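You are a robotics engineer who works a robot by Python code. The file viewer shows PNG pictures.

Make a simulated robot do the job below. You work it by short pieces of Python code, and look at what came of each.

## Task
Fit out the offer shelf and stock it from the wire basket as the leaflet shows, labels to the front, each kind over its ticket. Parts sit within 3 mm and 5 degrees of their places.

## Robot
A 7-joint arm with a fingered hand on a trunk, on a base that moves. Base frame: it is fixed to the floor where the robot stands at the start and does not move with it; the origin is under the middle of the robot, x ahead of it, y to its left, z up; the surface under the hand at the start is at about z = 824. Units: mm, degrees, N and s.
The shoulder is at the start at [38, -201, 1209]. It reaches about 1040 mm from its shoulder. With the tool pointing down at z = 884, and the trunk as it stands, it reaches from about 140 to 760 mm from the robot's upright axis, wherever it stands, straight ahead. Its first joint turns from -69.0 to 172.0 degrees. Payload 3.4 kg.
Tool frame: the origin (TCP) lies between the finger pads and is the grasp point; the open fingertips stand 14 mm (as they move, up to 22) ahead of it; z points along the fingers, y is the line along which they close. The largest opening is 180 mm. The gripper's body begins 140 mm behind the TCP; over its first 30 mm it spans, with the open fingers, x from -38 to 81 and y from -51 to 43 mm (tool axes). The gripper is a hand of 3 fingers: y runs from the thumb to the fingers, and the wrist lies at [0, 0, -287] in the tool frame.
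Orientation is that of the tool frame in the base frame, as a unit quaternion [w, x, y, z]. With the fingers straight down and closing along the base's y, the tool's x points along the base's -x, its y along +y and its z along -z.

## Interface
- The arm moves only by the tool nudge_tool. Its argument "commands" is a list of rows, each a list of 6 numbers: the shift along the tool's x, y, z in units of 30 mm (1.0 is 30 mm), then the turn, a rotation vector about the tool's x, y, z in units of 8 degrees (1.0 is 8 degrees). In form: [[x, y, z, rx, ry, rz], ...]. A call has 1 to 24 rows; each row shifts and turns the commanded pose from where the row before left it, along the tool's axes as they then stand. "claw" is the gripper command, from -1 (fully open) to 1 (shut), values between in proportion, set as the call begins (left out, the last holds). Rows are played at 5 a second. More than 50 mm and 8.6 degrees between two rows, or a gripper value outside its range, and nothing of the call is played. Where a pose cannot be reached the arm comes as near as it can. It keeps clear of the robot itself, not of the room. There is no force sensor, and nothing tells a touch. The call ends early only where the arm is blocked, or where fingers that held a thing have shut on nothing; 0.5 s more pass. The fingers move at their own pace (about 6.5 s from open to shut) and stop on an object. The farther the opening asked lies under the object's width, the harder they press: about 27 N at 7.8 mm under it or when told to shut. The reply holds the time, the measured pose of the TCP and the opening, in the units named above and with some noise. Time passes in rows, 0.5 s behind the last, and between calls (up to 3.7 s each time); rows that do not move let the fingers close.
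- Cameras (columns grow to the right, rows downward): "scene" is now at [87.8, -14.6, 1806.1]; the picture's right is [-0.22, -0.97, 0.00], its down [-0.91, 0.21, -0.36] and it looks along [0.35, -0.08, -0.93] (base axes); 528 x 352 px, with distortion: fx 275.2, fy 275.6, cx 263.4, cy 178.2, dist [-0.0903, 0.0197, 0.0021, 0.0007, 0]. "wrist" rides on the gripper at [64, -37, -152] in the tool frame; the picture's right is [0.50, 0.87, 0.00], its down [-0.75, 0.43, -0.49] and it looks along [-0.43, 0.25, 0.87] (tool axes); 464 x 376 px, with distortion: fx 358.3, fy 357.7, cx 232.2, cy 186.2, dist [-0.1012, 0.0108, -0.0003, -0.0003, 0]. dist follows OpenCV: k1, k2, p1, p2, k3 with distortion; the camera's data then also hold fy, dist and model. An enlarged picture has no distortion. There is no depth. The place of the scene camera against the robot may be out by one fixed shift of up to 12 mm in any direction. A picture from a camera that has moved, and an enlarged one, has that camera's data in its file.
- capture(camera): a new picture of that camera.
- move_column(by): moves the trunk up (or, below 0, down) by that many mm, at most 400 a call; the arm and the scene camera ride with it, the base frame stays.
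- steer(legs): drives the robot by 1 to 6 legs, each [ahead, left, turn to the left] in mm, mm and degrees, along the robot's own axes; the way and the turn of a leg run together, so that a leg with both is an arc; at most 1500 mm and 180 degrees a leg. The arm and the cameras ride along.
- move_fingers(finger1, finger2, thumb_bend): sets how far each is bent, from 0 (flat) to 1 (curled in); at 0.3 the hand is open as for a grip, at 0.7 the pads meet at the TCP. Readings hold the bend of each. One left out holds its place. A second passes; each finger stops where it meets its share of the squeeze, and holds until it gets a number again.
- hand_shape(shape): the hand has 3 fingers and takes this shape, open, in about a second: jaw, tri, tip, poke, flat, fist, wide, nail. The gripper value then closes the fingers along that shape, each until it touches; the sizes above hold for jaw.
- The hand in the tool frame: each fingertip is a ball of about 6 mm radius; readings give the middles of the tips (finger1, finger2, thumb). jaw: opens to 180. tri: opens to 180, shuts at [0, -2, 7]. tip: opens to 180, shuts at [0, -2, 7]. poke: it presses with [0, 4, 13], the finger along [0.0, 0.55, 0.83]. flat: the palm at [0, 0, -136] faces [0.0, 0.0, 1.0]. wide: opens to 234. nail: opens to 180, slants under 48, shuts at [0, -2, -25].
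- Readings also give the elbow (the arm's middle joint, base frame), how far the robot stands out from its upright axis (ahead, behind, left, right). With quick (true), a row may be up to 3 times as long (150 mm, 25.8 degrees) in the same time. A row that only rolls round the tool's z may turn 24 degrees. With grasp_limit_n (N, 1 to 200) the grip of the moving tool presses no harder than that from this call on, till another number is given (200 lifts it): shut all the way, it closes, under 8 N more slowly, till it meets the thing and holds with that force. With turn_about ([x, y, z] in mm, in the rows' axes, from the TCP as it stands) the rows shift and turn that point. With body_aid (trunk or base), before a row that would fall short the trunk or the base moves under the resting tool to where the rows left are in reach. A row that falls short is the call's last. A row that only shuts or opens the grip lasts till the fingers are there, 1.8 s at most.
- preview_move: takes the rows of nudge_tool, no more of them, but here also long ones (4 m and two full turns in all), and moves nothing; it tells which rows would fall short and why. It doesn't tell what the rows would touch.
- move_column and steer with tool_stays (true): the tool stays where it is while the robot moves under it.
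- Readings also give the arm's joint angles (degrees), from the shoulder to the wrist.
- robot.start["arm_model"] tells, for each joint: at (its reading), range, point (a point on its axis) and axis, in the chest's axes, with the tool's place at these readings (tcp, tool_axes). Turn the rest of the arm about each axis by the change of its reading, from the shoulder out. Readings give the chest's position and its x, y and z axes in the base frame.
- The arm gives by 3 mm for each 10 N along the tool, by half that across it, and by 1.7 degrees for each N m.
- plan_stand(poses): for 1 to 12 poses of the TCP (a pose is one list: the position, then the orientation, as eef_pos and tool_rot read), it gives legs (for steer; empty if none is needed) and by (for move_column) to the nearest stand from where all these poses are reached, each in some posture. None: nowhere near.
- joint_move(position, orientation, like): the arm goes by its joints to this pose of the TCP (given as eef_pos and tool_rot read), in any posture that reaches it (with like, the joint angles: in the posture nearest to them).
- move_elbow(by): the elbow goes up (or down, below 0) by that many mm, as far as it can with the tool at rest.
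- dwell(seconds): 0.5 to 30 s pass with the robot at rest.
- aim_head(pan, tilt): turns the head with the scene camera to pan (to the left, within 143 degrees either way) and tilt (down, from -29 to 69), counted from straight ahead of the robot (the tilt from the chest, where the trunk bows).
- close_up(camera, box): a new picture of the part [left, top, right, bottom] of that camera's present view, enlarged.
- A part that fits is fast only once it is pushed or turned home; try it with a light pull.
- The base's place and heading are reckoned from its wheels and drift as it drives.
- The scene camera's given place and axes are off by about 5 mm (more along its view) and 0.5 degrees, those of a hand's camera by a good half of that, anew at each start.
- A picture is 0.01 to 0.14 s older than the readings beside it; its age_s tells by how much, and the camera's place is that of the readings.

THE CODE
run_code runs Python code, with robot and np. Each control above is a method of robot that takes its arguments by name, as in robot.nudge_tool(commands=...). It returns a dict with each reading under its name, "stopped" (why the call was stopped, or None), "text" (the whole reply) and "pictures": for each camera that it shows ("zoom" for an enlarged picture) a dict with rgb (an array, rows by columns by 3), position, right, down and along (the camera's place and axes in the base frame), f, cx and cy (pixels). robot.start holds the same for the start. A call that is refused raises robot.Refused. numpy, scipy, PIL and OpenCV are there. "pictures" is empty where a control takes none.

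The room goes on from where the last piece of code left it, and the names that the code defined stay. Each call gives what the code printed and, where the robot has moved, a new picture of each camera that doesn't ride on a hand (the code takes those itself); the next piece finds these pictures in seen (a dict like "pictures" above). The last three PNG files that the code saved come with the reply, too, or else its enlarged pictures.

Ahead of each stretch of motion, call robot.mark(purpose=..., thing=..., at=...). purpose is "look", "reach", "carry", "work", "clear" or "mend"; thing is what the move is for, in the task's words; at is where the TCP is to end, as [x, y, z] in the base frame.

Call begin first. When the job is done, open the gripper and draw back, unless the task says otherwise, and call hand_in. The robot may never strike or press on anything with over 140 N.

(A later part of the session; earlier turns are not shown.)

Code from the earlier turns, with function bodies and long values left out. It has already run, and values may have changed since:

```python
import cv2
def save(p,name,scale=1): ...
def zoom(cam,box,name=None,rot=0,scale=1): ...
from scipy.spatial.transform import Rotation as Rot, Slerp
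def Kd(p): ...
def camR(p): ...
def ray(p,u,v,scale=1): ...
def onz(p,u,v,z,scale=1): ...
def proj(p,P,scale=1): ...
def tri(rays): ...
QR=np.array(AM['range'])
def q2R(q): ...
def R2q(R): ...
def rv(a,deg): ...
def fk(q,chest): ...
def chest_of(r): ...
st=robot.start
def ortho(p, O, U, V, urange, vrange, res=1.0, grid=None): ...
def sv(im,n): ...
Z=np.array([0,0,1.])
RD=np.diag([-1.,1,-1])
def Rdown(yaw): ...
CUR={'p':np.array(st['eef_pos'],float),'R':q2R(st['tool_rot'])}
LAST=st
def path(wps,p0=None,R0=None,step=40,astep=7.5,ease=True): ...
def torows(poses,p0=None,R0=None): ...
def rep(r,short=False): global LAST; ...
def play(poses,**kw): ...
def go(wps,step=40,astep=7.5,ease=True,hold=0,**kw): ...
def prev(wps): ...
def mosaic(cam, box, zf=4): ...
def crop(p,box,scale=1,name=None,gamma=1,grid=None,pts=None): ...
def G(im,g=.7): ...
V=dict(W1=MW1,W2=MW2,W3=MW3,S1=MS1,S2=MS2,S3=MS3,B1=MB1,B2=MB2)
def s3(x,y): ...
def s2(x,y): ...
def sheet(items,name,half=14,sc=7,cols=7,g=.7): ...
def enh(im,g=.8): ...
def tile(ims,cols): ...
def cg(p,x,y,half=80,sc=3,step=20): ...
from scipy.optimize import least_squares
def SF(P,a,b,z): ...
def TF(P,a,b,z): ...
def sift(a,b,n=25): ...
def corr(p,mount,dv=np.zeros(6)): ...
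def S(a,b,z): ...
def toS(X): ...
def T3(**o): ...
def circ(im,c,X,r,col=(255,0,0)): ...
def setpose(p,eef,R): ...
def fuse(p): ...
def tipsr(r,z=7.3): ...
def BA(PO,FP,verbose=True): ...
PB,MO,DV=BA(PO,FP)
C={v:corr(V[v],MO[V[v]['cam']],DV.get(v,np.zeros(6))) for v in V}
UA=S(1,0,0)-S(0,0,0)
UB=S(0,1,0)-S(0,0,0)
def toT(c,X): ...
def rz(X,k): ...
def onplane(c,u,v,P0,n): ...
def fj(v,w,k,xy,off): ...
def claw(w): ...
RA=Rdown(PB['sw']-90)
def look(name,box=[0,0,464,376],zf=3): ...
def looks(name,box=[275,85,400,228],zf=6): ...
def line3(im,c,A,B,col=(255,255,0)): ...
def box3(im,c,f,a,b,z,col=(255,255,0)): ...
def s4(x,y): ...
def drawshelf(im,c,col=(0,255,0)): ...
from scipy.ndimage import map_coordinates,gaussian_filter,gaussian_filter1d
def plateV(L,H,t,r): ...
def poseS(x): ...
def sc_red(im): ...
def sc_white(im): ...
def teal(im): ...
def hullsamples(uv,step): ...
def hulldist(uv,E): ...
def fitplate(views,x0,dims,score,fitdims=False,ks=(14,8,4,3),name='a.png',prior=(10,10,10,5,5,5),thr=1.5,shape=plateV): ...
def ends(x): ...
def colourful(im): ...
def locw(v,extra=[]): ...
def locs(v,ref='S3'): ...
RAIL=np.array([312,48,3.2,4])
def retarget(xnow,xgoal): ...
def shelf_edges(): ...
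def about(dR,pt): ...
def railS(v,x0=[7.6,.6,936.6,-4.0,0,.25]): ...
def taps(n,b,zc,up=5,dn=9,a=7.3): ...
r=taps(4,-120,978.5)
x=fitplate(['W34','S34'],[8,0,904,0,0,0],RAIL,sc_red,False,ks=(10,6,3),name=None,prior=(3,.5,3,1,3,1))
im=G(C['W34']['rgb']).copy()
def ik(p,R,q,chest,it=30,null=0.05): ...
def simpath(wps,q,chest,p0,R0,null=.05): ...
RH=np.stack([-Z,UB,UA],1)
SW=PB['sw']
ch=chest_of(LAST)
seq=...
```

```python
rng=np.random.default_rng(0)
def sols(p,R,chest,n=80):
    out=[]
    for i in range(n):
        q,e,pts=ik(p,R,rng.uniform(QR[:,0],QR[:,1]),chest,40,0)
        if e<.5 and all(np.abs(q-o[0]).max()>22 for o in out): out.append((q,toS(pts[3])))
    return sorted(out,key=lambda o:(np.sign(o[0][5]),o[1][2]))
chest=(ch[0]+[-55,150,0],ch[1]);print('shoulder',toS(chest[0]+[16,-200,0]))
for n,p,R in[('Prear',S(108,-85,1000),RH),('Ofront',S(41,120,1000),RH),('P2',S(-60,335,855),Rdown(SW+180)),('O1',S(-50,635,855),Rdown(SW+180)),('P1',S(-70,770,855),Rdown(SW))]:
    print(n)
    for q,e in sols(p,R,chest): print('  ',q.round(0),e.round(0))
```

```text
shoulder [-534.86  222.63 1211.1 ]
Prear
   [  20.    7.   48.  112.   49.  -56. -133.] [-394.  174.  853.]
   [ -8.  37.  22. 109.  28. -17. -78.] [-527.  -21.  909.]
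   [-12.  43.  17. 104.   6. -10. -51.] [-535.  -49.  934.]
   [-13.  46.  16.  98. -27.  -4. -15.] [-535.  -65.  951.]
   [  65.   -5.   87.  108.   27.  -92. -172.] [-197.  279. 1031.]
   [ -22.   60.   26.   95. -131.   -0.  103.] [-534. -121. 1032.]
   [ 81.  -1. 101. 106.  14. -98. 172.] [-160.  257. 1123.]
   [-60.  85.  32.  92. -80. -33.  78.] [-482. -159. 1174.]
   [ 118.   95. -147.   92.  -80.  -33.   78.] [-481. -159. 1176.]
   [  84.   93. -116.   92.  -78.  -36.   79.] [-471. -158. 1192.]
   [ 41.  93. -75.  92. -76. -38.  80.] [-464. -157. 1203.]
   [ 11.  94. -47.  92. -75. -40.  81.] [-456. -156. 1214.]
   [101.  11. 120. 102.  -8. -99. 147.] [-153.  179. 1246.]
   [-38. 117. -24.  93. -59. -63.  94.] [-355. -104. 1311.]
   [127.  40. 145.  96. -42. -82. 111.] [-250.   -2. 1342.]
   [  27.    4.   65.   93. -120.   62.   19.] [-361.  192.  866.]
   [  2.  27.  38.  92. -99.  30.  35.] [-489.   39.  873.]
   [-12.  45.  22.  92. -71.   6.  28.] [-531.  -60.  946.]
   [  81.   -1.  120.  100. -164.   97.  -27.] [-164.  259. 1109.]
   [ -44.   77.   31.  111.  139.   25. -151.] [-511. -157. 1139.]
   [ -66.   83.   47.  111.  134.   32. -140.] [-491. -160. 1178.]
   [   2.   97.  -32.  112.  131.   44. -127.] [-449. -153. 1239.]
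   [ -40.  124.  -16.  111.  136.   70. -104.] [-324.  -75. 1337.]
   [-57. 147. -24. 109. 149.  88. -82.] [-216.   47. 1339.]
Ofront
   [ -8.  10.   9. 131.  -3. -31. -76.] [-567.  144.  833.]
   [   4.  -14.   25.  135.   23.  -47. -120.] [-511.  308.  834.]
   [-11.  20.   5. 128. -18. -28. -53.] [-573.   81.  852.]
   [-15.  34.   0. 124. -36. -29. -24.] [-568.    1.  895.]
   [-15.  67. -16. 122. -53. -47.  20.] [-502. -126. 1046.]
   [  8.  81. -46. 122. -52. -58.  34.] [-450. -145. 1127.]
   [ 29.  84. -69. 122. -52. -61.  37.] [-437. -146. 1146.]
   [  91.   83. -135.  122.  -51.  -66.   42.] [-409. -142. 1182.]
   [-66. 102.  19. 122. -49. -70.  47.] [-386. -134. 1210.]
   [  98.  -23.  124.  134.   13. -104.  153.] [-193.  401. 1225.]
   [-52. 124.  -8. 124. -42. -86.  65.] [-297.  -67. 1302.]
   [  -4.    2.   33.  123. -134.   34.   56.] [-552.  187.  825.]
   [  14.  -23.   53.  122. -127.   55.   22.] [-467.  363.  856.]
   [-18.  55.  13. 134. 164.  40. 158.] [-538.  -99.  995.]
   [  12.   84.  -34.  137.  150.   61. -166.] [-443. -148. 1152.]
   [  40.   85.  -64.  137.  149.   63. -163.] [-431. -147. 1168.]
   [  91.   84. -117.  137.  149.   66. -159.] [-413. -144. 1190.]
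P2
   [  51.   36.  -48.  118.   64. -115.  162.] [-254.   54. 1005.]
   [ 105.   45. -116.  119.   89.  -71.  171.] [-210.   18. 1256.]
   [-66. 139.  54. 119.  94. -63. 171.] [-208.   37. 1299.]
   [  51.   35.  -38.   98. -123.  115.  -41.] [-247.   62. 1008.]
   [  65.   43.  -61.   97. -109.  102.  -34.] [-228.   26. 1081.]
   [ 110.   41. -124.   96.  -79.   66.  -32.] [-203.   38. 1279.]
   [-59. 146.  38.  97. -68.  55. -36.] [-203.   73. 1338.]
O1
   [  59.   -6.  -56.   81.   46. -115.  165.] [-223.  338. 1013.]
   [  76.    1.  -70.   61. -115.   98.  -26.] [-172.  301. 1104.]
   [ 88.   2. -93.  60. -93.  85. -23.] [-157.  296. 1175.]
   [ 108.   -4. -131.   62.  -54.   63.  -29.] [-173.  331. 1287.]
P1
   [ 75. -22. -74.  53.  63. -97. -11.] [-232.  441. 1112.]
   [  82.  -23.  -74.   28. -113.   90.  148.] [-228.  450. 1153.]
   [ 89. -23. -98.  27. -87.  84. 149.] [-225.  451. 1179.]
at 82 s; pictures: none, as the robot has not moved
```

```python
import time
simpath([('W1',[432,60,1195],Rdown(-32)),('W2',[389,-250,1060],Rdown(-85)),('W3',[365,-350,975],Rdown(-98.6)),('W5',[375,-341,873],Rdown(-98.6)),('W6',[486,-360,995],Rdown(-98.6))],st['joint angles'],ch,np.array(st['eef_pos']),RD,0)
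def Rb(yaw,pitch): return rv(UB,-pitch)@Rdown(SW+yaw)
def cyc(n,a,b,yaw,pa,pb):
    return [('o'+n,S(a,b,1000),Rb(yaw,0)),(n,S(a,b,855),Rb(yaw,0)),('u',S(a,b,980),Rb(yaw,0)),('m',S(-80,min(b,330),1100),Rb(0,25)),('h',S(pa,pb,1110),RH),('pl',S(pa,pb,1000),RH),('r',S(-40,pb,1060),RH),('m',S(-80,230,1100),Rb(0,45))]
seq=cyc('P2',-60,345,-180,108,-90)+cyc('G2',-80,245,0,108,10)+cyc('O2',-70,445,0,108,120)+cyc('P1',-70,760,0,41,-90)+cyc('O1',-60,635,-180,41,120)
for d,hd in(([-55,200,100],0),([-100,250,0],0)):
    chest=(rv(Z,hd)@ch[0]+d,rv(Z,hd)@ch[1]);print(d,hd,toS(chest[0]+chest[1]@[16,-200,0]))
    q0=ik(S(82,53,1000),Rdown(SW),[100,60,-95,90,90,-90,-57],chest,30,0)[0]
    simpath(seq,q0,chest,S(82,53,1000),Rdown(SW),0)
```

```text
]
W3         [ 88.  87. -73. 143.  99. -97.  65.] err 0.0 worst 0.0 elbow [-347. -288. 1211.]
W5         [ 77.  84. -83. 142.  81. -86.  66.] err 0.0 worst 0.0 elbow [-334. -283. 1191.]
W6         [  90.   71.  -74.  121.   95. -102.   59.] err 0.0 worst 0.0 elbow [-254. -246. 1207.]
[-55, 200, 100] 0 [-542.4   272.06 1308.92]
oP2        [ 96.  53. -96. 120.  89. -86. 166.] err 0.0 worst 0.0 elbow [-244.   27. 1315.]
P2         [  83.   50. -104.  114.   75.  -73.  166.] err 0.0 worst 0.0 elbow [-238.   42. 1252.]
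u          [ 94.  53. -98. 119.  87. -84. 166.] err 0.0 worst 0.0 elbow [-243.   28. 1307.]
m          [  64.  -23.   33.  122.  -76. -115.  172.] err 315.1 worst 575.9 elbow [-239.  454. 1155.]
h          [101.  17. 118.  93. -11. -97. 149.] err 0.0 worst 283.8 elbow [-168.  185. 1344.]
pl         [ 89.  21. 127.  83.  -4. -96. 144.] err 0.0 worst 0.0 elbow [-176.  161. 1261.]
r          [  97.   27.  122.  106.  -14. -115.  141.] err 27.0 worst 27.0 elbow [-185.  126. 1311.]
m          [148. -23. 139. 141. -54. -51. 150.] err 3.9 worst 7.0 elbow [-334.  434. 1591.]
oG2        [ 118.  -23.  127.  106. -103.  -63.  172.] err 193.2 worst 193.2 elbow [-227.  447. 1447.]
G2         [103. -23. 130.  98. -95. -54. 172.] err 199.0 worst 199.0 elbow [-204.  452. 1352.]
u          [113. -23. 123. 106. -99. -65. 172.] err 183.2 worst 192.4 elbow [-215.  448. 1416.]
m          [150. -23. 146. 125. -95. -40. 172.] err 114.5 worst 148.1 elbow [-346.  435. 1599.]
h          [119.  22. 137. 103. -26. -92. 122.] err 0.0 worst 0.0 elbow [-197.  157. 1438.]
pl         [103.  27. 146.  93. -20. -94. 119.] err 0.0 worst 0.0 elbow [-182.  136. 1338.]
r          [ 111.   30.  135.  116.  -30. -115.  115.] err 1.0 worst 1.0 elbow [-201.  106. 1383.]
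m          [151. -18. 142. 141. -52. -46. 144.] err 0.0 worst 0.0 elbow [-341.  402. 1612.]
oO2        [ 133.  -23.  147.  109. -103.  -51.  172.] err 270.0 worst 270.0 elbow [-270.  448. 1519.]
O2         [ 113.  -23.  147.   98. -100.  -42.  172.] err 282.0 worst 282.0 elbow [-218.  456. 1409.]
u          [ 130.  -23.  147.  107. -102.  -49.  172.] err 269.3 worst 275.5 elbow [-259.  449. 1503.]
m          [154. -23. 147. 127. -94. -37. 172.] err 144.4 worst 225.9 elbow [-365.  433. 1613.]
h          [113.  -0. 135. 117.  -7. -96. 131.] err 0.0 worst 131.3 elbow [-174.  307. 1420.]
pl         [ 99.   4. 142. 106.   0. -99. 128.] err 0.0 worst 0.0 elbow [-157.  284. 1323.]
r          [ 103.    8.  138.  132.   -7. -115.  127.] err 65.5 worst 65.5 elbow [-158.  256. 1348.]
m          [148. -23. 139. 141. -53. -50. 150.] err 1.2 worst 10.1 elbow [-335.  434. 1592.]
oP1        [170. -23. 147. 141.  54.  27. 105.] err 723.5 worst 723.5 elbow [-454.  419. 1656.]
P1         [134. -23. 147. 144. 136.  37.  47.] err 796.6 worst 796.6 elbow [-275.  447. 1527.]
u          [153. -23. 147. 135.  90.  42.  69.] err 628.3 worst 753.8 elbow [-358.  434. 1608.]
m          [158. -23. 147. 144. 112.  36.  -2.] err 184.1 worst 570.4 elbow [-385.  429. 1625.]
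h          [113.  27. 142. 110. 153. 103. -66.] err 0.0 worst 147.0 elbow [-195.  128. 1399.]
pl         [ 93.  27. 147.  96. 164. 105. -63.] err 22.5 worst 22.5 elbow [-182.  135. 1280.]
r          [100.  29. 142. 113. 157. 115. -65.] err 22.0 worst 22.0 elbow [-187.  121. 1322.]
m          [145. -23. 147. 144. 153.  58. -44.] err 155.7 worst 155.7 elbow [-322.  439. 1579.]
oO1        [170. -23. 147. 127. 164. -80. 108.] err 814.4 worst 814.4 elbow [-454.  419. 1656.]
O1         [170. -23. 147. 144. 164. -57. 127.] err 879.0 worst 879.0 elbow [-454.  419. 1656.]
u          [170. -23. 147. 131. 164. -77. 111.] err 828.5 worst 870.9 elbow [-454.  419. 1656.]
m          [ 136.  -17.  143.   53.  164. -115.  172.] err 707.4 worst 803.9 elbow [-267.  410. 1542.]
h          [170.  50. 113. 116. 164. -29. 164.] err 798.2 worst 809.8 elbow [-432.  -32. 1521.]
pl         [170.  35. 107. 107. 164. -65. 158.] err 892.1 worst 892.1 elbow [-429.   38. 1595.]
r          [170.  26. 122. 105. 164. -65. 172.] err 760.8 worst 760.8 elbow [-421.   95. 1631.]
m          [170.  36. 147. 144. 164.  16. 172.] err 430.0 worst 730.8 elbow [-412.   47. 1596.]
[-100, 250, 0] 0 [-594.4   314.73 1208.92]
oP2        [107.  53. -96. 109. 100. -92. 154.] err 0.0 worst 0.0 elbow [-303.   68. 1268.]
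P2         [  95.   53. -103.  109.   87.  -79.  155.] err 0.0 worst 0.0 elbow [-295.   70. 1211.]
u          [106.  53. -97. 109.  98. -90. 154.] err 0.0 worst 0.0 elbow [-302.   67. 1260.]
m          [131.  19. -60. 144. 164. 115. 159.] err 963.8 worst 963.8 elbow [-297.  261. 1450.]
h          [107.  17. 126.  89. 164.  88. -39.] err 1.9 worst 589.7 elbow [-223.  231. 1276.]
pl         [100.  24. 140.  82. 164.  87. -50.] err 0.4 worst 0.7 elbow [-228.  193. 1225.]
r          [107.  23. 128. 109. 159. 110. -49.] err 0.0 worst 0.0 elbow [-233.  193. 1270.]
m          [154. -23. 141. 144. 125.  50. -28.] err 26.5 worst 38.4 elbow [-416.  473. 1513.]
oG2        [138. -18. 132. 110.  52.  58.  35.] err 0.0 worst 0.0 elbow [-332.  449. 1459.]
G2         [127. -12. 142. 111.  64.  41.  27.] err 0.0 worst 0.0 elbow [-276.  421. 1400.]
u          [137. -17. 134. 111.  53.  55.  34.] err 0.0 worst 0.0 elbow [-325.  446. 1453.]
m          [161. -19. 141. 131.  71.  38.  14.] err 0.0 worst 0.0 elbow [-451.  444. 1544.]
h          [130.  20. 147. 106. 154.  79. -68.] err 0.0 worst 2.2 elbow [-273.  214. 1398.]
pl         [109.  17. 147.  97. 164.  88. -63.] err 9.1 worst 9.1 elbow [-223.  238. 1281.]
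r          [116.  16. 137. 124. 159. 110. -63.] err 0.0 worst 0.0 elbow [-235.  238. 1329.]
m          [157. -23. 144. 144. 126.  46. -31.] err 16.8 worst 27.9 elbow [-433.  472. 1523.]
oO2        [145. -23. 147. 106.  48.  57.  60.] err 79.8 worst 79.8 elbow [-371.  482. 1476.]
O2         [129. -23. 147. 109.  64.  43.  50.] err 108.0 worst 108.0 elbow [-311.  492. 1402.]
u          [143. -23. 147. 107.  49.  55.  59.] err 84.5 worst 101.5 elbow [-363.  484. 1468.]
m          [165. -23. 147. 132.  70.  36.  25.] err 47.6 worst 79.8 elbow [-480.  466. 1546.]
h          [127.   3. 147. 115. 164.  82. -66.] err 28.0 worst 50.3 elbow [-258.  325. 1400.]
pl         [113.   7. 147. 108. 164.  88. -70.] err 64.1 worst 64.1 elbow [-223.  302. 1313.]
r          [123.   9. 147. 135. 164. 108. -74.] err 25.0 worst 52.6 elbow [-246.  288. 1373.]
m          [160. -23. 147. 144. 127.  42. -33.] err 19.6 worst 44.3 elbow [-446.  468. 1531.]
oP1        [145. -23. 147.  93.  52.  63.  90.] err 375.9 worst 375.9 elbow [-371.  482. 1476.]
P1         [135. -23. 147. 101.  59.  46.  85.] err 445.6 worst 445.6 elbow [-329.  489. 1429.]
u          [144. -23. 147.  95.  53.  60.  89.] err 387.8 worst 430.3 elbow [-367.  483. 1472.]
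m          [165. -23. 147. 132.  70.  36.  25.] err 47.5 worst 369.3 elbow [-480.  466. 1546.]
h          [133.  31. 137. 104. 141.  84. -65.] err 0.0 worst 16.3 elbow [-306.  135. 1393.]
pl         [118.  38. 147.  97. 144.  89. -70.] err 10.9 worst 10.9 elbow [-281.  109. 1305.]
r          [127.  35. 134. 112. 140.  99. -69.] err 0.0 worst 0.0 elbow [-298.  118. 1360.]
m          [159. -23. 146. 144. 127.  44. -32.] err 18.1 worst 21.2 elbow [-441.  471. 1528.]
oO1        [170. -23. 147. 110. 164. -87. 112.] err 760.1 worst 760.1 elbow [-506.  461. 1556.]
O1         [170. -23. 147. 131. 164. -66. 121.] err 818.9 worst 818.9 elbow [-506.  461. 1556.]
u          [170. -23. 147. 114. 164. -84. 113.] err 768.5 worst 802.8 elbow [-506.  461. 1556.]
m          [ 142.   -9.  147.   49.  164. -115.  172.] err 637.0 worst 749.7 elbow [-331.  395. 1480.]
h          [170.  51. 123. 108. 164. -32. 169.] err 769.0 worst 769.0 elbow [-480.   11. 1419.]
pl         [170.  36. 114. 100. 164. -66. 165.] err 859.2 worst 859.2 elbow [-478.   76. 1490.]
r          [170.  30. 129.  94. 164. -66. 172.] err 711.5 worst 721.3 elbow [-470.  115. 1516.]
m          [170.  21. 147. 119. 164. -30. 172.] err 535.5 worst 708.8 elbow [-465.  177. 1546.]
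at 82 s; pictures: none, as the robot has not moved
```

```python
def cyc(n,a,b,yaw,pa,pb):
    return ([('y',S(-60,min(b,400),1100),Rb(yaw/2,10))] if yaw else [])+[('o'+n,S(a,b,1000),Rb(yaw,0)),(n,S(a,b,855),Rb(yaw,0)),('u',S(a,b,980),Rb(yaw,0))]+([('y',S(-60,min(b,450),1050),Rb(yaw/2,0))] if yaw else [])+[('m',S(-50,min(b,300),1100),Rb(0,25)),('h',S(pa,pb,1110),RH),('pl',S(pa,pb,1000),RH),('r',S(-20,pb,1060),RH),('m',S(-20,230,1100),Rb(0,45))]
seq=cyc('P2',-60,345,-180,108,-90)+cyc('G2',-80,245,0,108,10)+cyc('P1',-70,760,0,41,-90)+cyc('O1',-60,635,-180,41,120)
for d,hd in(([-100,270,0],0),([-100,270,130],0)):
    chest=(rv(Z,hd)@ch[0]+d,rv(Z,hd)@ch[1]);print(d,hd,toS(chest[0]+chest[1]@[16,-200,0]))
    q0=ik(S(0,53,1000),Rdown(SW),[100,60,-95,90,90,-90,-57],chest,30,0)[0]
    simpath(seq,q0,chest,S(0,53,1000),Rdown(SW),0)
```

```text
[-100, 270, 0] 0 [-597.4   334.51 1208.92]
y          [114.  57. -90. 114.  98. -98.  66.] err 0.0 worst 0.0 elbow [-332.   66. 1291.]
oP2        [108.  55. -97. 108.  99. -92. 152.] err 0.0 worst 0.0 elbow [-314.   78. 1267.]
P2         [  96.   54. -104.  109.   88.  -79.  153.] err 0.0 worst 0.0 elbow [-307.   80. 1212.]
u          [106.  55. -98. 109.  98. -90. 152.] err 0.0 worst 0.0 elbow [-313.   77. 1260.]
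y          [109.  54. -91. 106. 102. -99.  62.] err 0.0 worst 0.0 elbow [-312.   83. 1277.]
m          [112.  68. -89. 126.  83. -91. -24.] err 0.0 worst 0.0 elbow [-385.   16. 1262.]
h          [ 170.  115. -147.   80.  -30.    8.    4.] err 174.6 worst 174.6 elbow [-551.  -18. 1057.]
pl         [ 170.  129. -147.   72.  -36.   15.   -6.] err 170.6 worst 171.2 elbow [-576.   24.  980.]
r          [ 154.  130. -140.   91.  -45.   16.   11.] err 0.0 worst 94.2 elbow [-643.   17.  994.]
m          [ -0. 122.  -4. 135.  57. -43.  -8.] err 0.0 worst 0.0 elbow [-503.   17. 1409.]
oG2        [-27. 139.  18. 109. 126. -60. -51.] err 0.0 worst 0.0 elbow [-385.  116. 1447.]
G2         [-43. 140.  15. 110. 115. -43. -44.] err 0.0 worst 0.0 elbow [-324.  132. 1393.]
u          [-29. 139.  18. 110. 124. -58. -50.] err 0.0 worst 0.0 elbow [-377.  117. 1441.]
m          [ -6. 139.   7. 125. 107. -43. -36.] err 0.0 worst 0.0 elbow [-482.   98. 1493.]
h          [ 63.  92. -78.  87. -77. -18.  79.] err 0.0 worst 0.0 elbow [-519.  -44. 1204.]
pl         [ 57.  85. -84.  79. -84. -30.  87.] err 0.0 worst 0.0 elbow [-488.  -34. 1173.]
r          [ 55. 106. -87. 103. -79. -36.  83.] err 0.0 worst 0.0 elbow [-599.  -49. 1257.]
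m          [ -2. 143. -17. 133.  40. -20.  18.] err 0.0 worst 0.0 elbow [-502.  107. 1507.]
oP1        [-66. 147.  81.  89. 106. -82.  -2.] err 300.3 worst 300.3 elbow [-254.  201. 1324.]
P1         [-66. 147.  68.  93. 100. -67.   1.] err 337.8 worst 337.8 elbow [-252.  199. 1317.]
u          [-66. 147.  79.  90. 106. -80.  -1.] err 302.2 worst 321.8 elbow [-253.  201. 1323.]
m          [-56. 112.  77. 126.  85. -86. -24.] err 0.0 worst 226.7 elbow [-394.   15. 1289.]
h          [-29.  64.  33.  95.   7.   1. -29.] err 0.0 worst 0.0 elbow [-601.  -24. 1066.]
pl         [-16.  54.  21.  87.   3.   8. -37.] err 0.0 worst 0.0 elbow [-594.   14.  993.]
r          [-36.  55.  38.  99.   3.   4. -31.] err 0.0 worst 0.0 elbow [-659.   -4. 1032.]
m          [-63.  96.  74. 135.  58. -72. -26.] err 0.0 worst 0.0 elbow [-472.  -31. 1229.]
y          [-62. 130.  85. 113. 100. -94.  71.] err 0.0 worst 0.0 elbow [-312.   98. 1319.]
oO1        [-66. 147.  78.  94. 106. -83. 170.] err 154.7 worst 154.7 elbow [-253.  201. 1323.]
O1         [-66. 147.  63.  97. 101. -65. 172.] err 198.7 worst 198.7 elbow [-251.  198. 1315.]
u          [-66. 147.  76.  94. 106. -81. 171.] err 157.3 worst 181.2 elbow [-253.  200. 1322.]
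y          [-65. 139.  81. 103. 107. -92.  70.] err 0.0 worst 127.5 elbow [-275.  151. 1317.]
m          [-61. 112.  82. 126.  84. -87. -24.] err 0.0 worst 0.0 elbow [-391.   15. 1279.]
h          [-60.  82.  42. 114. -43. -33.  35.] err 0.0 worst 0.0 elbow [-557.  -48. 1172.]
pl         [-64.  92.  28. 104. -60. -47.  59.] err 0.0 worst 0.0 elbow [-502.  -40. 1192.]
r          [-60.  73.  37. 118. -55. -34.  39.] err 0.0 worst 0.0 elbow [-614.  -46. 1142.]
m          [-59.  96.  70. 135.  58. -72. -25.] err 0.0 worst 0.1 elbow [-472.  -31. 1232.]
[-100, 270, 130] 0 [-597.4   334.51 1338.92]
y          [100.  60. -93. 119.  85. -87.  68.] err 0.0 worst 0.0 elbow [-334.   53. 1363.]
oP2        [ 91.  55. -95. 109.  86. -84. 153.] err 0.0 worst 0.0 elbow [-310.   77. 1326.]
P2         [  79.   51. -101.  101.   76.  -71.  152.] err 0.0 worst 0.0 elbow [-301.   97. 1268.]
u          [ 90.  55. -96. 108.  85. -82. 153.] err 0.0 worst 0.0 elbow [-309.   78. 1319.]
y          [ 96.  55. -94. 109.  91. -88.  63.] err 0.0 worst 0.0 elbow [-311.   75. 1348.]
m          [100.  71. -99. 130.  67. -78. -19.] err 0.0 worst 0.0 elbow [-393.    6. 1351.]
h          [ 104.   80. -142.   61.  -97.  -39.  115.] err 0.0 worst 0.0 elbow [-454.  -24. 1328.]
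pl         [  79.   66. -144.   45.  -78.  -55.  119.] err 0.0 worst 0.0 elbow [-387.   18. 1269.]
r          [ 103.   97. -142.   76. -103.  -43.  107.] err 0.0 worst 0.0 elbow [-561.  -49. 1308.]
m          [ 81.  85. -93. 134.  35. -61. -16.] err 0.0 worst 0.0 elbow [-478.  -33. 1322.]
oG2        [ 87.  67. -91. 112.  85. -85. -37.] err 0.0 worst 0.0 elbow [-371.   22. 1319.]
G2         [ 75.  63. -97. 104.  76. -70. -37.] err 0.0 worst 0.0 elbow [-357.   39. 1271.]
u          [ 86.  67. -92. 111.  84. -83. -37.] err 0.0 worst 0.0 elbow [-370.   23. 1313.]
m          [ 91.  78. -88. 129.  67. -78. -28.] err 0.0 worst 0.0 elbow [-431.  -14. 1334.]
h          [  78.   84. -110.   78.  -82.  -35.   88.] err 0.0 worst 0.0 elbow [-474.  -30. 1307.]
pl         [  67.   72. -115.   64.  -80.  -48.   95.] err 0.0 worst 0.0 elbow [-421.   -1. 1262.]
r          [  69.   94. -115.   91.  -82.  -50.   85.] err 0.0 worst 0.0 elbow [-541.  -48. 1323.]
m          [ 72.  85. -83. 134.  36. -62. -17.] err 0.0 worst 0.0 elbow [-478.  -32. 1317.]
oP1        [ 82.  -1. -82.  71.  76. -95. -10.] err 0.0 worst 0.0 elbow [-230.  429. 1266.]
P1         [ 72.  -4. -89.  61.  69. -83. -15.] err 0.0 worst 0.0 elbow [-256.  447. 1200.]
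u          [ 80.  -1. -82.  71.  75. -93. -11.] err 0.0 worst 0.0 elbow [-233.  430. 1256.]
m          [ 79.  70. -75. 130.  64. -85. -22.] err 0.0 worst 0.0 elbow [-391.    9. 1307.]
h          [ 107.   94. -136.   73. -107.  -34.  112.] err 0.0 worst 0.0 elbow [-536.  -46. 1314.]
pl         [  84.   75. -147.   58.  -80.  -59.  111.] err 0.0 worst 0.0 elbow [-435.  -13. 1293.]
r          [ 104.   97. -142.   76. -103.  -43.  107.] err 0.0 worst 0.0 elbow [-561.  -49. 1307.]
m          [ 82.  85. -93. 134.  35. -61. -16.] err 0.0 worst 0.0 elbow [-478.  -33. 1323.]
y          [ 87.  52. -77. 118.  80. -96.  73.] err 0.0 worst 0.0 elbow [-299.   91. 1316.]
oO1        [ 79.  17. -79.  90.  76. -97. 169.] err 0.0 worst 0.0 elbow [-222.  306. 1251.]
O1         [ 69.  15. -85.  81.  67. -85. 165.] err 0.0 worst 0.0 elbow [-244.  319. 1185.]
u          [ 77.  17. -79.  89.  75. -96. 169.] err 0.0 worst 0.0 elbow [-225.  307. 1241.]
y          [ 84.  43. -78. 107.  85. -97.  72.] err 0.0 worst 0.0 elbow [-263.  146. 1295.]
m          [ 87.  71. -84. 130.  65. -82. -21.] err 0.0 worst 0.0 elbow [-392.    8. 1324.]
h          [  64.   87. -101.  102.  -62.  -47.   60.] err 0.0 worst 0.0 elbow [-499.  -38. 1307.]
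pl         [  57.   76. -106.   88.  -68.  -57.   70.] err 0.0 worst 0.0 elbow [-452.  -15. 1259.]
r          [  58.   88. -106.  105.  -68.  -57.   64.] err 0.0 worst 0.0 elbow [-511.  -41. 1306.]
m          [ 73.  85. -84. 134.  36. -62. -17.] err 0.0 worst 0.0 elbow [-478.  -32. 1318.]
at 82 s; pictures: none, as the robot has not moved
```

```python
robot.mark(purpose='reach',thing='right divider',at=list(S(-149.2,-83.2,895)))
old=LAST
r=robot.steer(legs=[[-88,20,-12]]);print(r['text'])
def rebase(old,r):
    a=old['robot x, y, heading'];b=r['robot x, y, heading'];dR=rv(Z,b[2]-a[2])
    CUR['p']=dR@(CUR['p']-[a[0],a[1],0])+[b[0],b[1],0];CUR['R']=dR@CUR['R'];rep(r)
rebase(old,r)
s=robot.capture(camera='scene')['pictures']['scene'];s=corr(dict(s,cam='scene'),MO['scene'])
def sbox(pts,m=6):
    s=robot.capture(camera='scene')['pictures']['scene'];s=corr(dict(s,cam='scene'),MO['scene']);u=proj(s,pts)
    return [int(max(0,u[:,0].min()-m)),int(max(0,u[:,1].min()-m)),int(min(528,u[:,0].max()+m)),int(min(352,u[:,1].max()+m))]
SB=sbox([S(a,b,z) for a,z in((-225,825),(160,1030)) for b in(175,-175)]);print(SB)
c=looks('S35',SB);q=crop(c,[0,0,*c['rgb'].shape[1::-1]],1.6,None,.7);im=q['rgb'].copy();drawshelf(im,q);sv(im,'a.png')
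```

```text
time_s: 83.4
eef_pos: [268.2, -535.2, 970.8]
tool_rot: [0.0, 0.823, 0.568, 0.0]
width: 0.0
shape: jaw
bend: [0.7, 0.7, 0.7]
fingertips: [[4.5, 3.9, 7.7], [-5.0, 3.7, 6.7], [0.2, -5.2, 7.2]]
joint angles: [107.5, 83.4, -97.2, 116.2, 94.1, -95.5, 41.7]
elbow: [-98.7, -561.9, 1226.9]
trunk travel left (down, up): [-318.0, 225.0]
robot x, y, heading: [-83.6, 28.2, -12.2]
stands out: [515.0, 288.0, 267.0, 658.0]
chest position: [-67.3, 18.4, 1211.7]
chest axes: [[0.976, -0.2095, -0.0595], [0.2103, 0.9776, 0.006], [0.0569, -0.0184, 0.9982]]
head pan, tilt: [-12.9, 68.8]
t 83.4 pos [268.2, -535.2, 970.8] err [-4.15 -0.31  1.3 ] aerr [ 0.    0.   -0.14] w 0.0 stop None
   q [107.5, 83.4, -97.2, 116.2, 94.1, -95.5, 41.7] tips [[4.5, 3.9, 7.7], [-5.0, 3.7, 6.7], [0.2, -5.2, 7.2]] elbow [-98.7, -561.9, 1226.9] chest [-67.3, 18.4, 1211.7]
[230, 51, 359, 199]
at 83 s; pictures: scene, a.png
```

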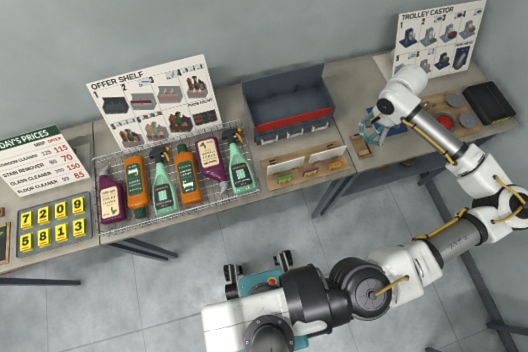

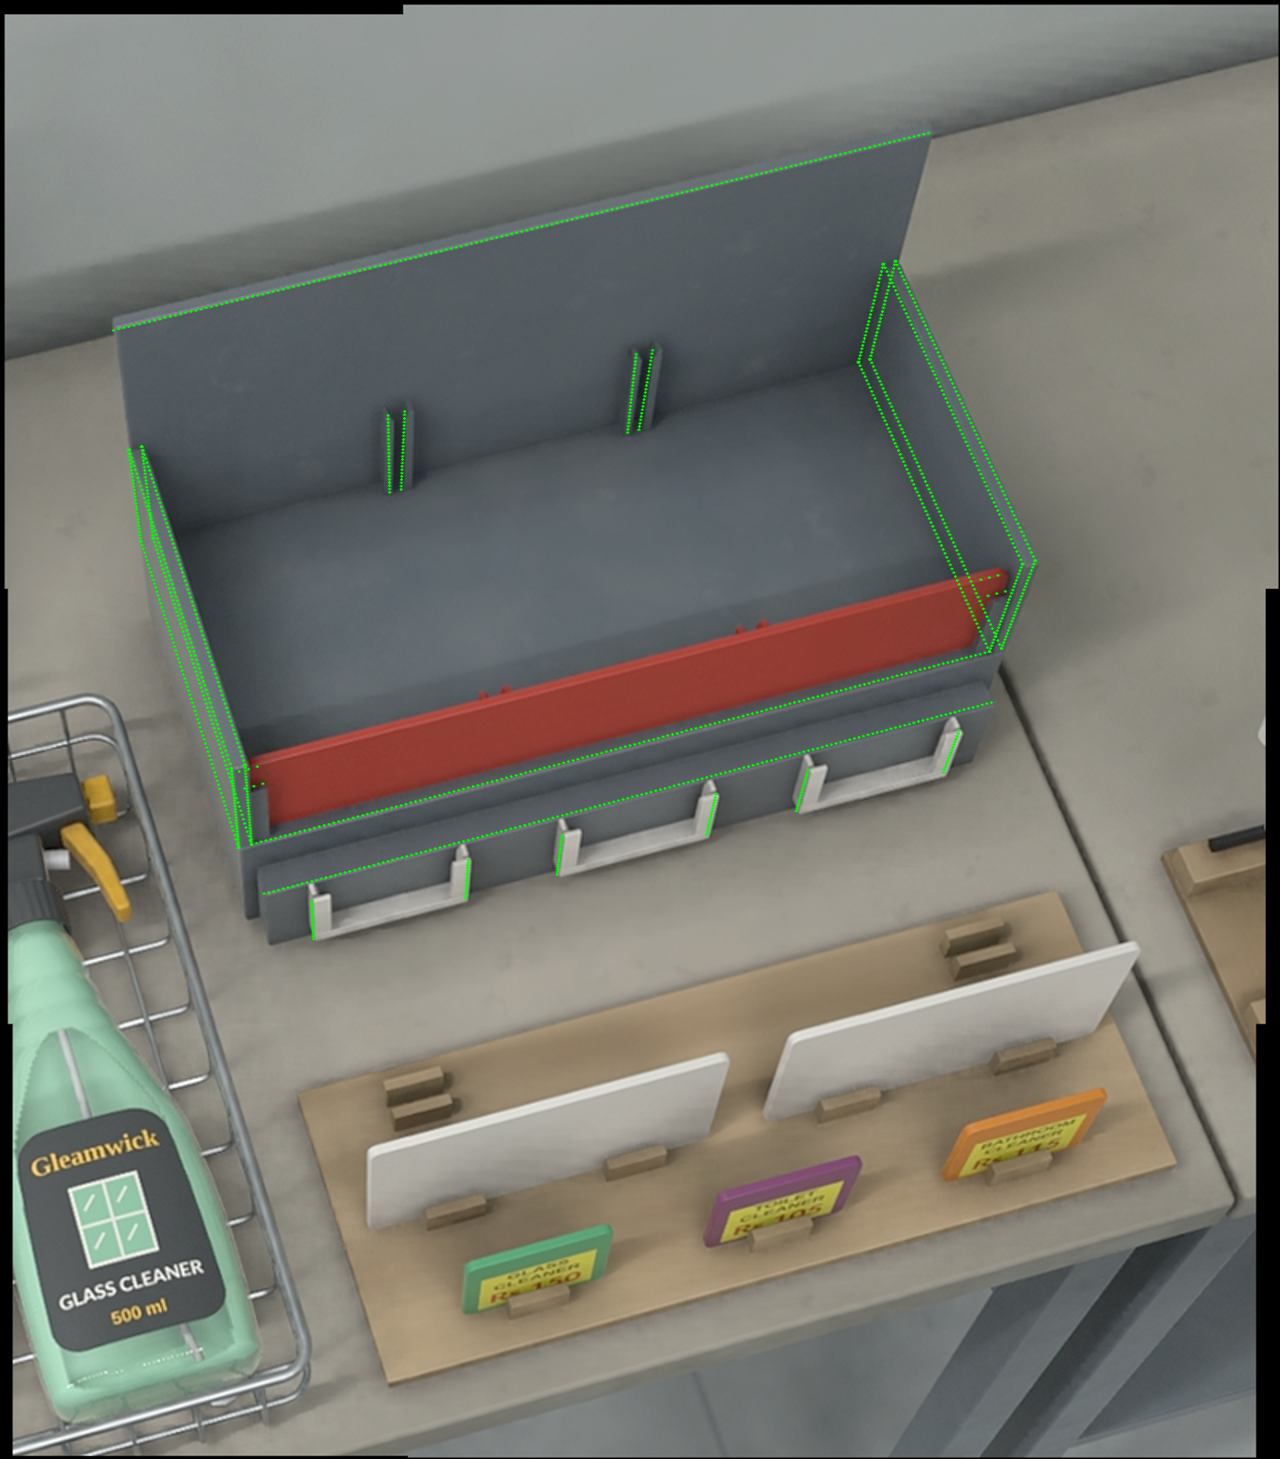

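```python
def anchors():
    P=PB;return [S(P['ha'],k*P['hp']+t*P['hwo'],P['hbz']) for k in(-1,0,1) for t in(1,-1)]+[S(P['La'],P['Wl'],P['zt']),S(0,P['Wo'],P['zt']),S(P['La'],-P['Wl'],P['Hl']),S(P['D'],P['Wo'],P['Hb']),S(P['D'],-P['Wo'],P['Hb']),TF(P,P['tD'],P['tL'],P['tz']),TF(P,-P['tD'],P['tL'],P['tz']),TF(P,-P['tD'],-P['tL'],P['tz']),TF(P,P['tD'],-P['tL'],P['tz']),S(0,-P['Wo'],P['Hs'])]
def matchS(c,ref,rng_=6,thr=.93):
    O=[];XX=[]
    for x in anchors():
        n=(c['position']+ref['position'])/2-x;n/=np.linalg.norm(n);U=np.cross(n,UA);U/=np.linalg.norm(U);W=np.cross(n,U);s=6
        A=cv2.cvtColor(ortho(ref,x,U,W,(-6,6),(-6,6),s),7).astype('f4');B=cv2.cvtColor(ortho(c,x,U,W,(-6-rng_,6+rng_),(-6-rng_,6+rng_),s),7).astype('f4')
        if A.std()<2 or B.std()<2: continue
        _,m,_,l=cv2.minMaxLoc(cv2.matchTemplate(B,A,cv2.TM_CCOEFF_NORMED));d=np.array(l)/s-rng_
        if m>thr:O.append(proj(c,x+d[0]*U+d[1]*W)[0]);XX.append(x)
    return np.array(XX),np.array(O)
SREF='S32'
def locs(v,ref=None,rng_=6):
    c=corr(V[v],MO['scene']);XX,O=matchS(c,C[ref or SREF],rng_)
    if len(O)<2: print('few');return
    f=lambda d:np.r_[(proj(corr(V[v],MO['scene'],d),XX)-O).ravel()/.4,d/([2]*3+[.1]*3)]
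    s=least_squares(f,np.zeros(6),loss='soft_l1');dv=s.x;DV[v]=dv;C[v]=corr(V[v],MO['scene'],dv);print('loc',v,len(O),'shift px',np.median(O-proj(c,XX),0),'res',np.median(np.abs(s.fun[:-6]))*.4)
locs('S35');print(DV['S35'],DV['S32']);SREF='S35'
x=fitplate(['S35'],[8,0,904,0,0,0],RAIL,sc_red,False,ks=(10,6,3),name=None,prior=(3,3,.01,.01,3,1));ends(x)
CUR['p']=np.array(LAST['eef_pos'])-[0,0,1.];CUR['R']=q2R(LAST['tool_rot'])
r=go([(S(-149.2,-90,950),RA),(S(-149.2,-83.2,932),RA)],step=25,claw=claw(26))
c=look('W36');im=G(c['rgb']).copy();drawshelf(im,c);box3(im,c,S,(-152.6,-148.8),(-153.7,-12.6),(827,902.5));sv(im,'a.png');print(toS(c['eef']))
```

```text
loc S35 11 shift px [1.66 1.4 ] res 0.1821102959603138
[ 1.35  0.02 -1.38 -0.04  0.01  0.12] [ 0.12  0.31 -0.39  0.01 -0.    0.02]
pose [  8.14  -0.25 904.     0.     0.52  -0.11] dims [312.   48.    3.2   4. ] n [340] med [0.18]
end 1 bottom [  8.21 155.75 880.  ] top [  8.65 155.75 928.  ]
end -1 bottom [   7.63 -156.25  880.  ] top [   8.07 -156.25  928.  ]
t 85.3 pos [317.5, -417.9, 932.8] err [ 1.46 -0.01  0.8 ] aerr [-0.1  -0.24 -0.12] w 27.6 stop None
   q [104.9, 72.4, -100.5, 123.6, 92.6, -88.5, 47.5] tips [[16.7, 9.8, 7.3], [-17.1, 10.1, 7.5], [0.5, -18.7, 7.4]] elbow [-26.3, -553.6, 1228.8] chest [-67.6, 19.2, 1209.7]
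[-148.57  -81.8   933.59]
at 85 s; pictures: scene, a.png
```

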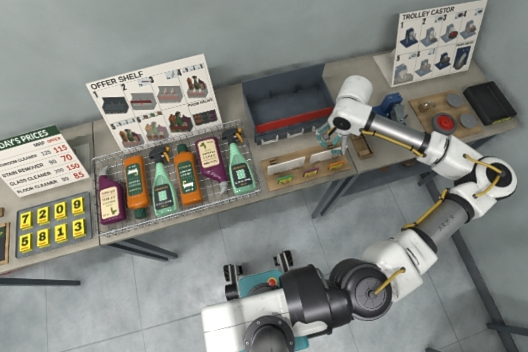

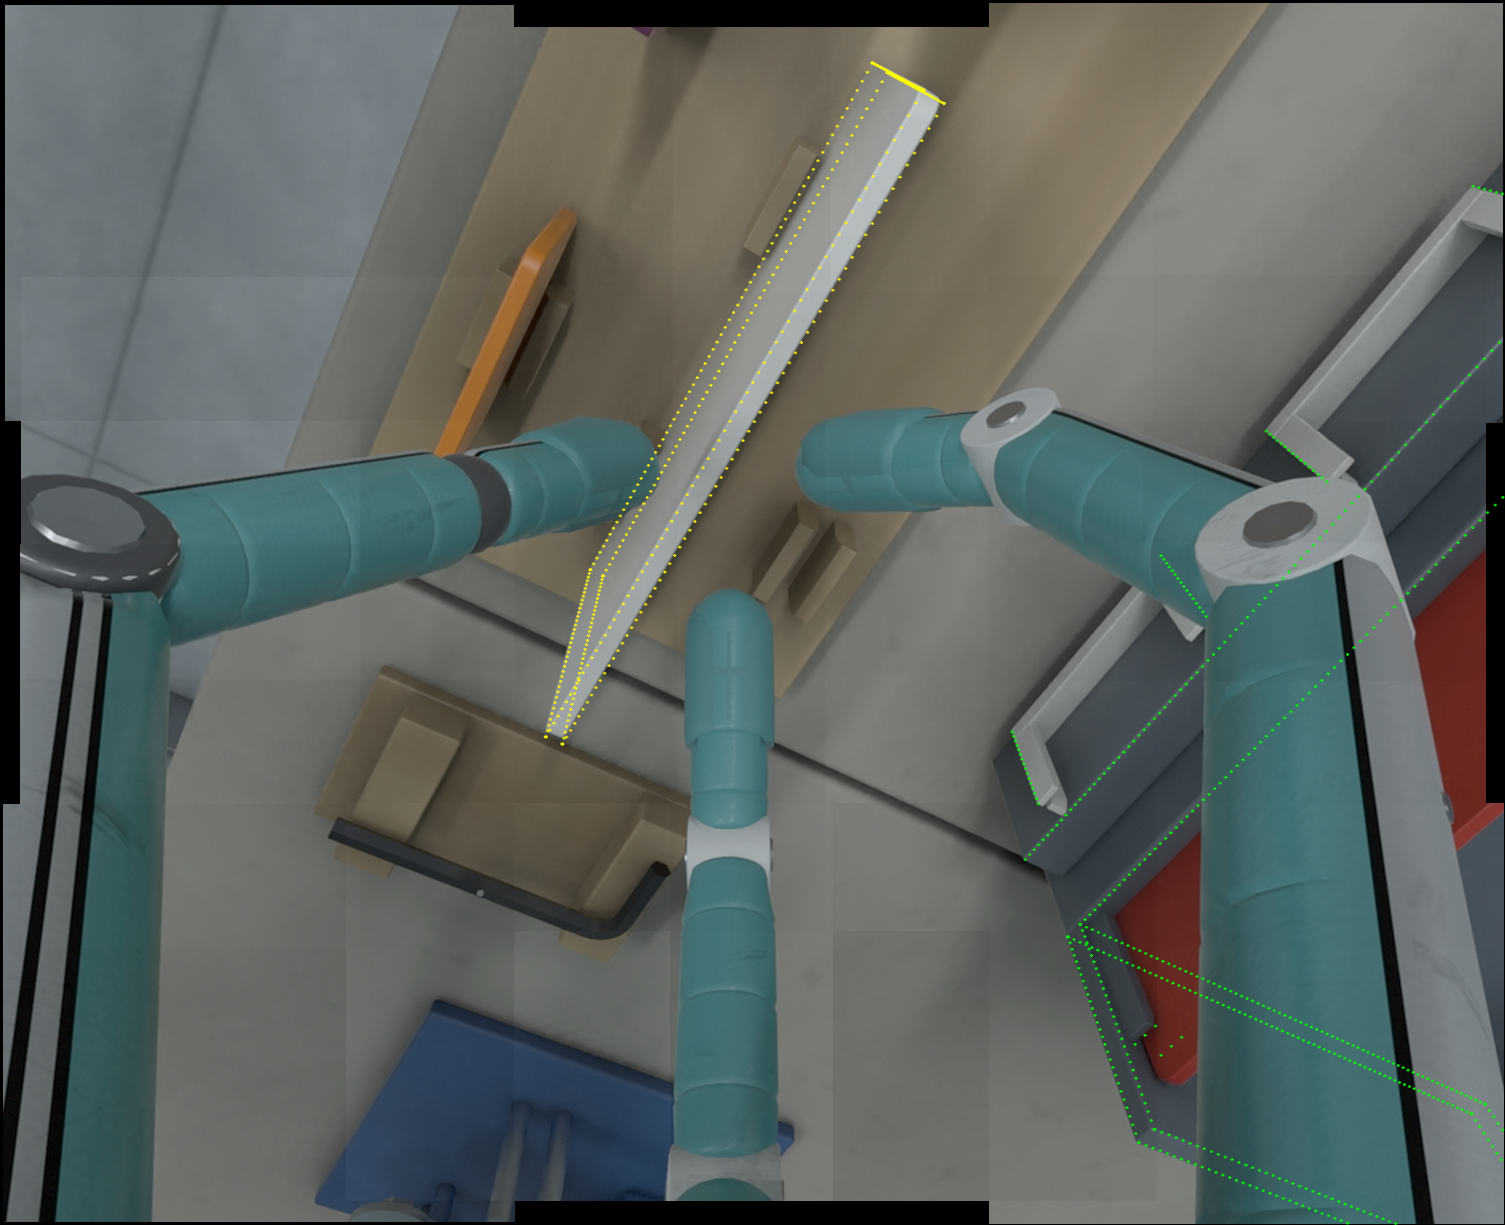

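```python
r=go([(S(-149.7,-84.0,894.5),RA)],step=14,claw=claw(20))
r=go([(CUR['p'],None)],hold=1,claw=1.0)
RF=Rdown(SW)
robot.mark(purpose='carry',thing='right divider',at=list(S(82,-53,948)))
wp=[(S(-149.7,-84,918),RA),(S(-135,-80,965),Rdown(SW-78)),(S(-85,-70,1005),Rdown(SW-50)),(S(-10,-58,1016),Rdown(SW-15)),(S(45,-52,1012),RF),(S(75,-52,1006),RF)]
prev(wp);r=go(wp,step=22,astep=6)
def locw(v,extra=[]):
    base=corr(V[v],MO['wrist']);g=gaussian_filter(np.log(base['rgb'].astype('f4').mean(2)+8)*60,.8)
    bad=cv2.dilate(np.maximum(cv2.erode(np.maximum(teal(base['rgb']),colourful(base['rgb'])),np.ones((7,7))),(base['rgb'].sum(2)==0).astype('f4')),np.ones((17,17)))
    X=[];D=[];Wt=[]
    for a,b in shelf_edges()+extra:
        A,B=S(*a),S(*b);L=np.linalg.norm(B-A);n=int(min(30,max(4,L/2)))
        for t in np.linspace(.1,.9,n):X.append(A+t*(B-A));D.append((B-A)/L);Wt.append(1/np.sqrt(n))
    X=np.array(X);D=np.array(D);k=(X-base['position'])@base['along']>40;X=X[k];D=D[k];Wt=np.array(Wt)[k];dv=np.zeros(6)
    for kk in(6,4,2.5):
        c=corr(V[v],MO['wrist'],dv);P=proj(c,X);T=proj(c,X+D)-P;T/=np.linalg.norm(T,axis=1)[:,None];N=np.c_[T[:,1],-T[:,0]]
        t=np.arange(-kk-1,kk+1.01,.25);Y=P[:,None]+N[:,None]*t[None,:,None];gr=np.abs(gaussian_filter1d(map_coordinates(g,[Y[...,1],Y[...,0]],order=1),3,axis=1,order=1))*4
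        j=gr.argmax(1);E=Y[np.arange(len(P)),j];ok=(j>2)&(j<len(t)-3)&(gr.max(1)>2.5)&(map_coordinates(bad,[E[:,1],E[:,0]],order=0,cval=1)<.5)
        if ok.sum()<10: print('few');break
        def f(d):
            e=((proj(corr(V[v],MO['wrist'],d),X[ok])-E[ok])*N[ok]).sum(1);s=kk/2.5
            return np.r_[np.sign(e)*s*np.sqrt(np.log1p((e/s)**2))*Wt[ok]/1.2,d/([.8]*3+[.08]*3)]
        dv=least_squares(f,dv).x
    DV[v]=dv;C[v]=corr(V[v],MO['wrist'],dv);print('loc',v,dv,ok.sum(),'eef',toS(C[v]['eef']),'cmd',toS(V[v]['cmd'][0]))
def both(n):
    look('W%s'%n);looks('S%s'%n,SB);locw('W%s'%n);locs('S%s'%n);return ['W%s'%n,'S%s'%n]
def show(n):
    im=G(C['W%s'%n]['rgb']).copy();drawshelf(im,C['W%s'%n]);sv(im,'b.png');c=C['S%s'%n];crop(c,[0,0,c['rgb'].shape[1],650],1.8,'c.png',.7)
vs=both(37);show(37)
DIV=np.array([141.2,75,3.6,4])
x=fitplate(vs,[75,-53,976,0,0,90],DIV,sc_white,True,ks=(24,14,8,4,3));ends(x)
```

```text
t 86.6 pos [316.3, -418.9, 895.8] err [ 0.87 -0.3   1.3 ] aerr [-0.02 -0.32 -0.12] w 18.7 stop None
   q [100.8, 72.5, -102.0, 123.5, 88.6, -84.6, 47.5] tips [[13.7, 8.1, 6.9], [-14.2, 8.3, 8.0], [0.4, -16.8, 8.5]] elbow [-23.6, -554.9, 1219.5] chest [-67.6, 19.1, 1209.7]
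t 88.1 pos [316.1, -418.2, 896.0] err [0.67 0.4  1.5 ] aerr [-0.02 -0.32 -0.12] w 2.3 stop None
   q [100.7, 72.5, -102.1, 123.4, 88.5, -84.5, 47.5] tips [[4.0, 4.4, 5.9], [-3.2, 4.0, 6.0], [0.4, -6.0, 5.3]] elbow [-23.6, -554.9, 1219.5] chest [-67.6, 19.1, 1209.7]
every row is in reach
fingertips at the last pose, as now bent (base frame): [[539.0, -417.0, 1002.0], [546.0, -418.0, 1002.0], [542.0, -428.0, 1002.0]]
t 92.4 pos [541.8, -420.5, 1007.7] err [-0.59  0.22  1.7 ] aerr [-0.02 -0.23 -0.08] w 2.3 stop None
   q [103.4, 38.5, -93.6, 71.9, 96.3, -94.7, -59.9] tips [[4.0, 4.4, 5.9], [-3.0, 4.5, 6.0], [0.4, -6.0, 5.3]] elbow [171.7, -448.8, 1261.9] chest [-64.4, 19.6, 1210.5]
loc W37 [-0.55  0.05  0.1   0.01  0.02  0.01] 159 eef [  74.03  -51.49 1007.48] cmd [  75.  -52. 1006.]
loc S37 12 shift px [1.84 1.21] res 0.0911168856008544
pose [ 76.6  -52.91 977.33  -0.02   1.78  90.84] dims [147.43  85.28   1.2    4.69] n [258, 155] med [0.22, 0.21]
end 1 bottom [  2.93 -55.32 934.69] top [   2.86  -52.66 1019.93]
end -1 bottom [150.34 -53.15 934.73] top [ 150.28  -50.5  1019.97]
at 92 s; pictures: scene, b.png, c.png, a.png
```

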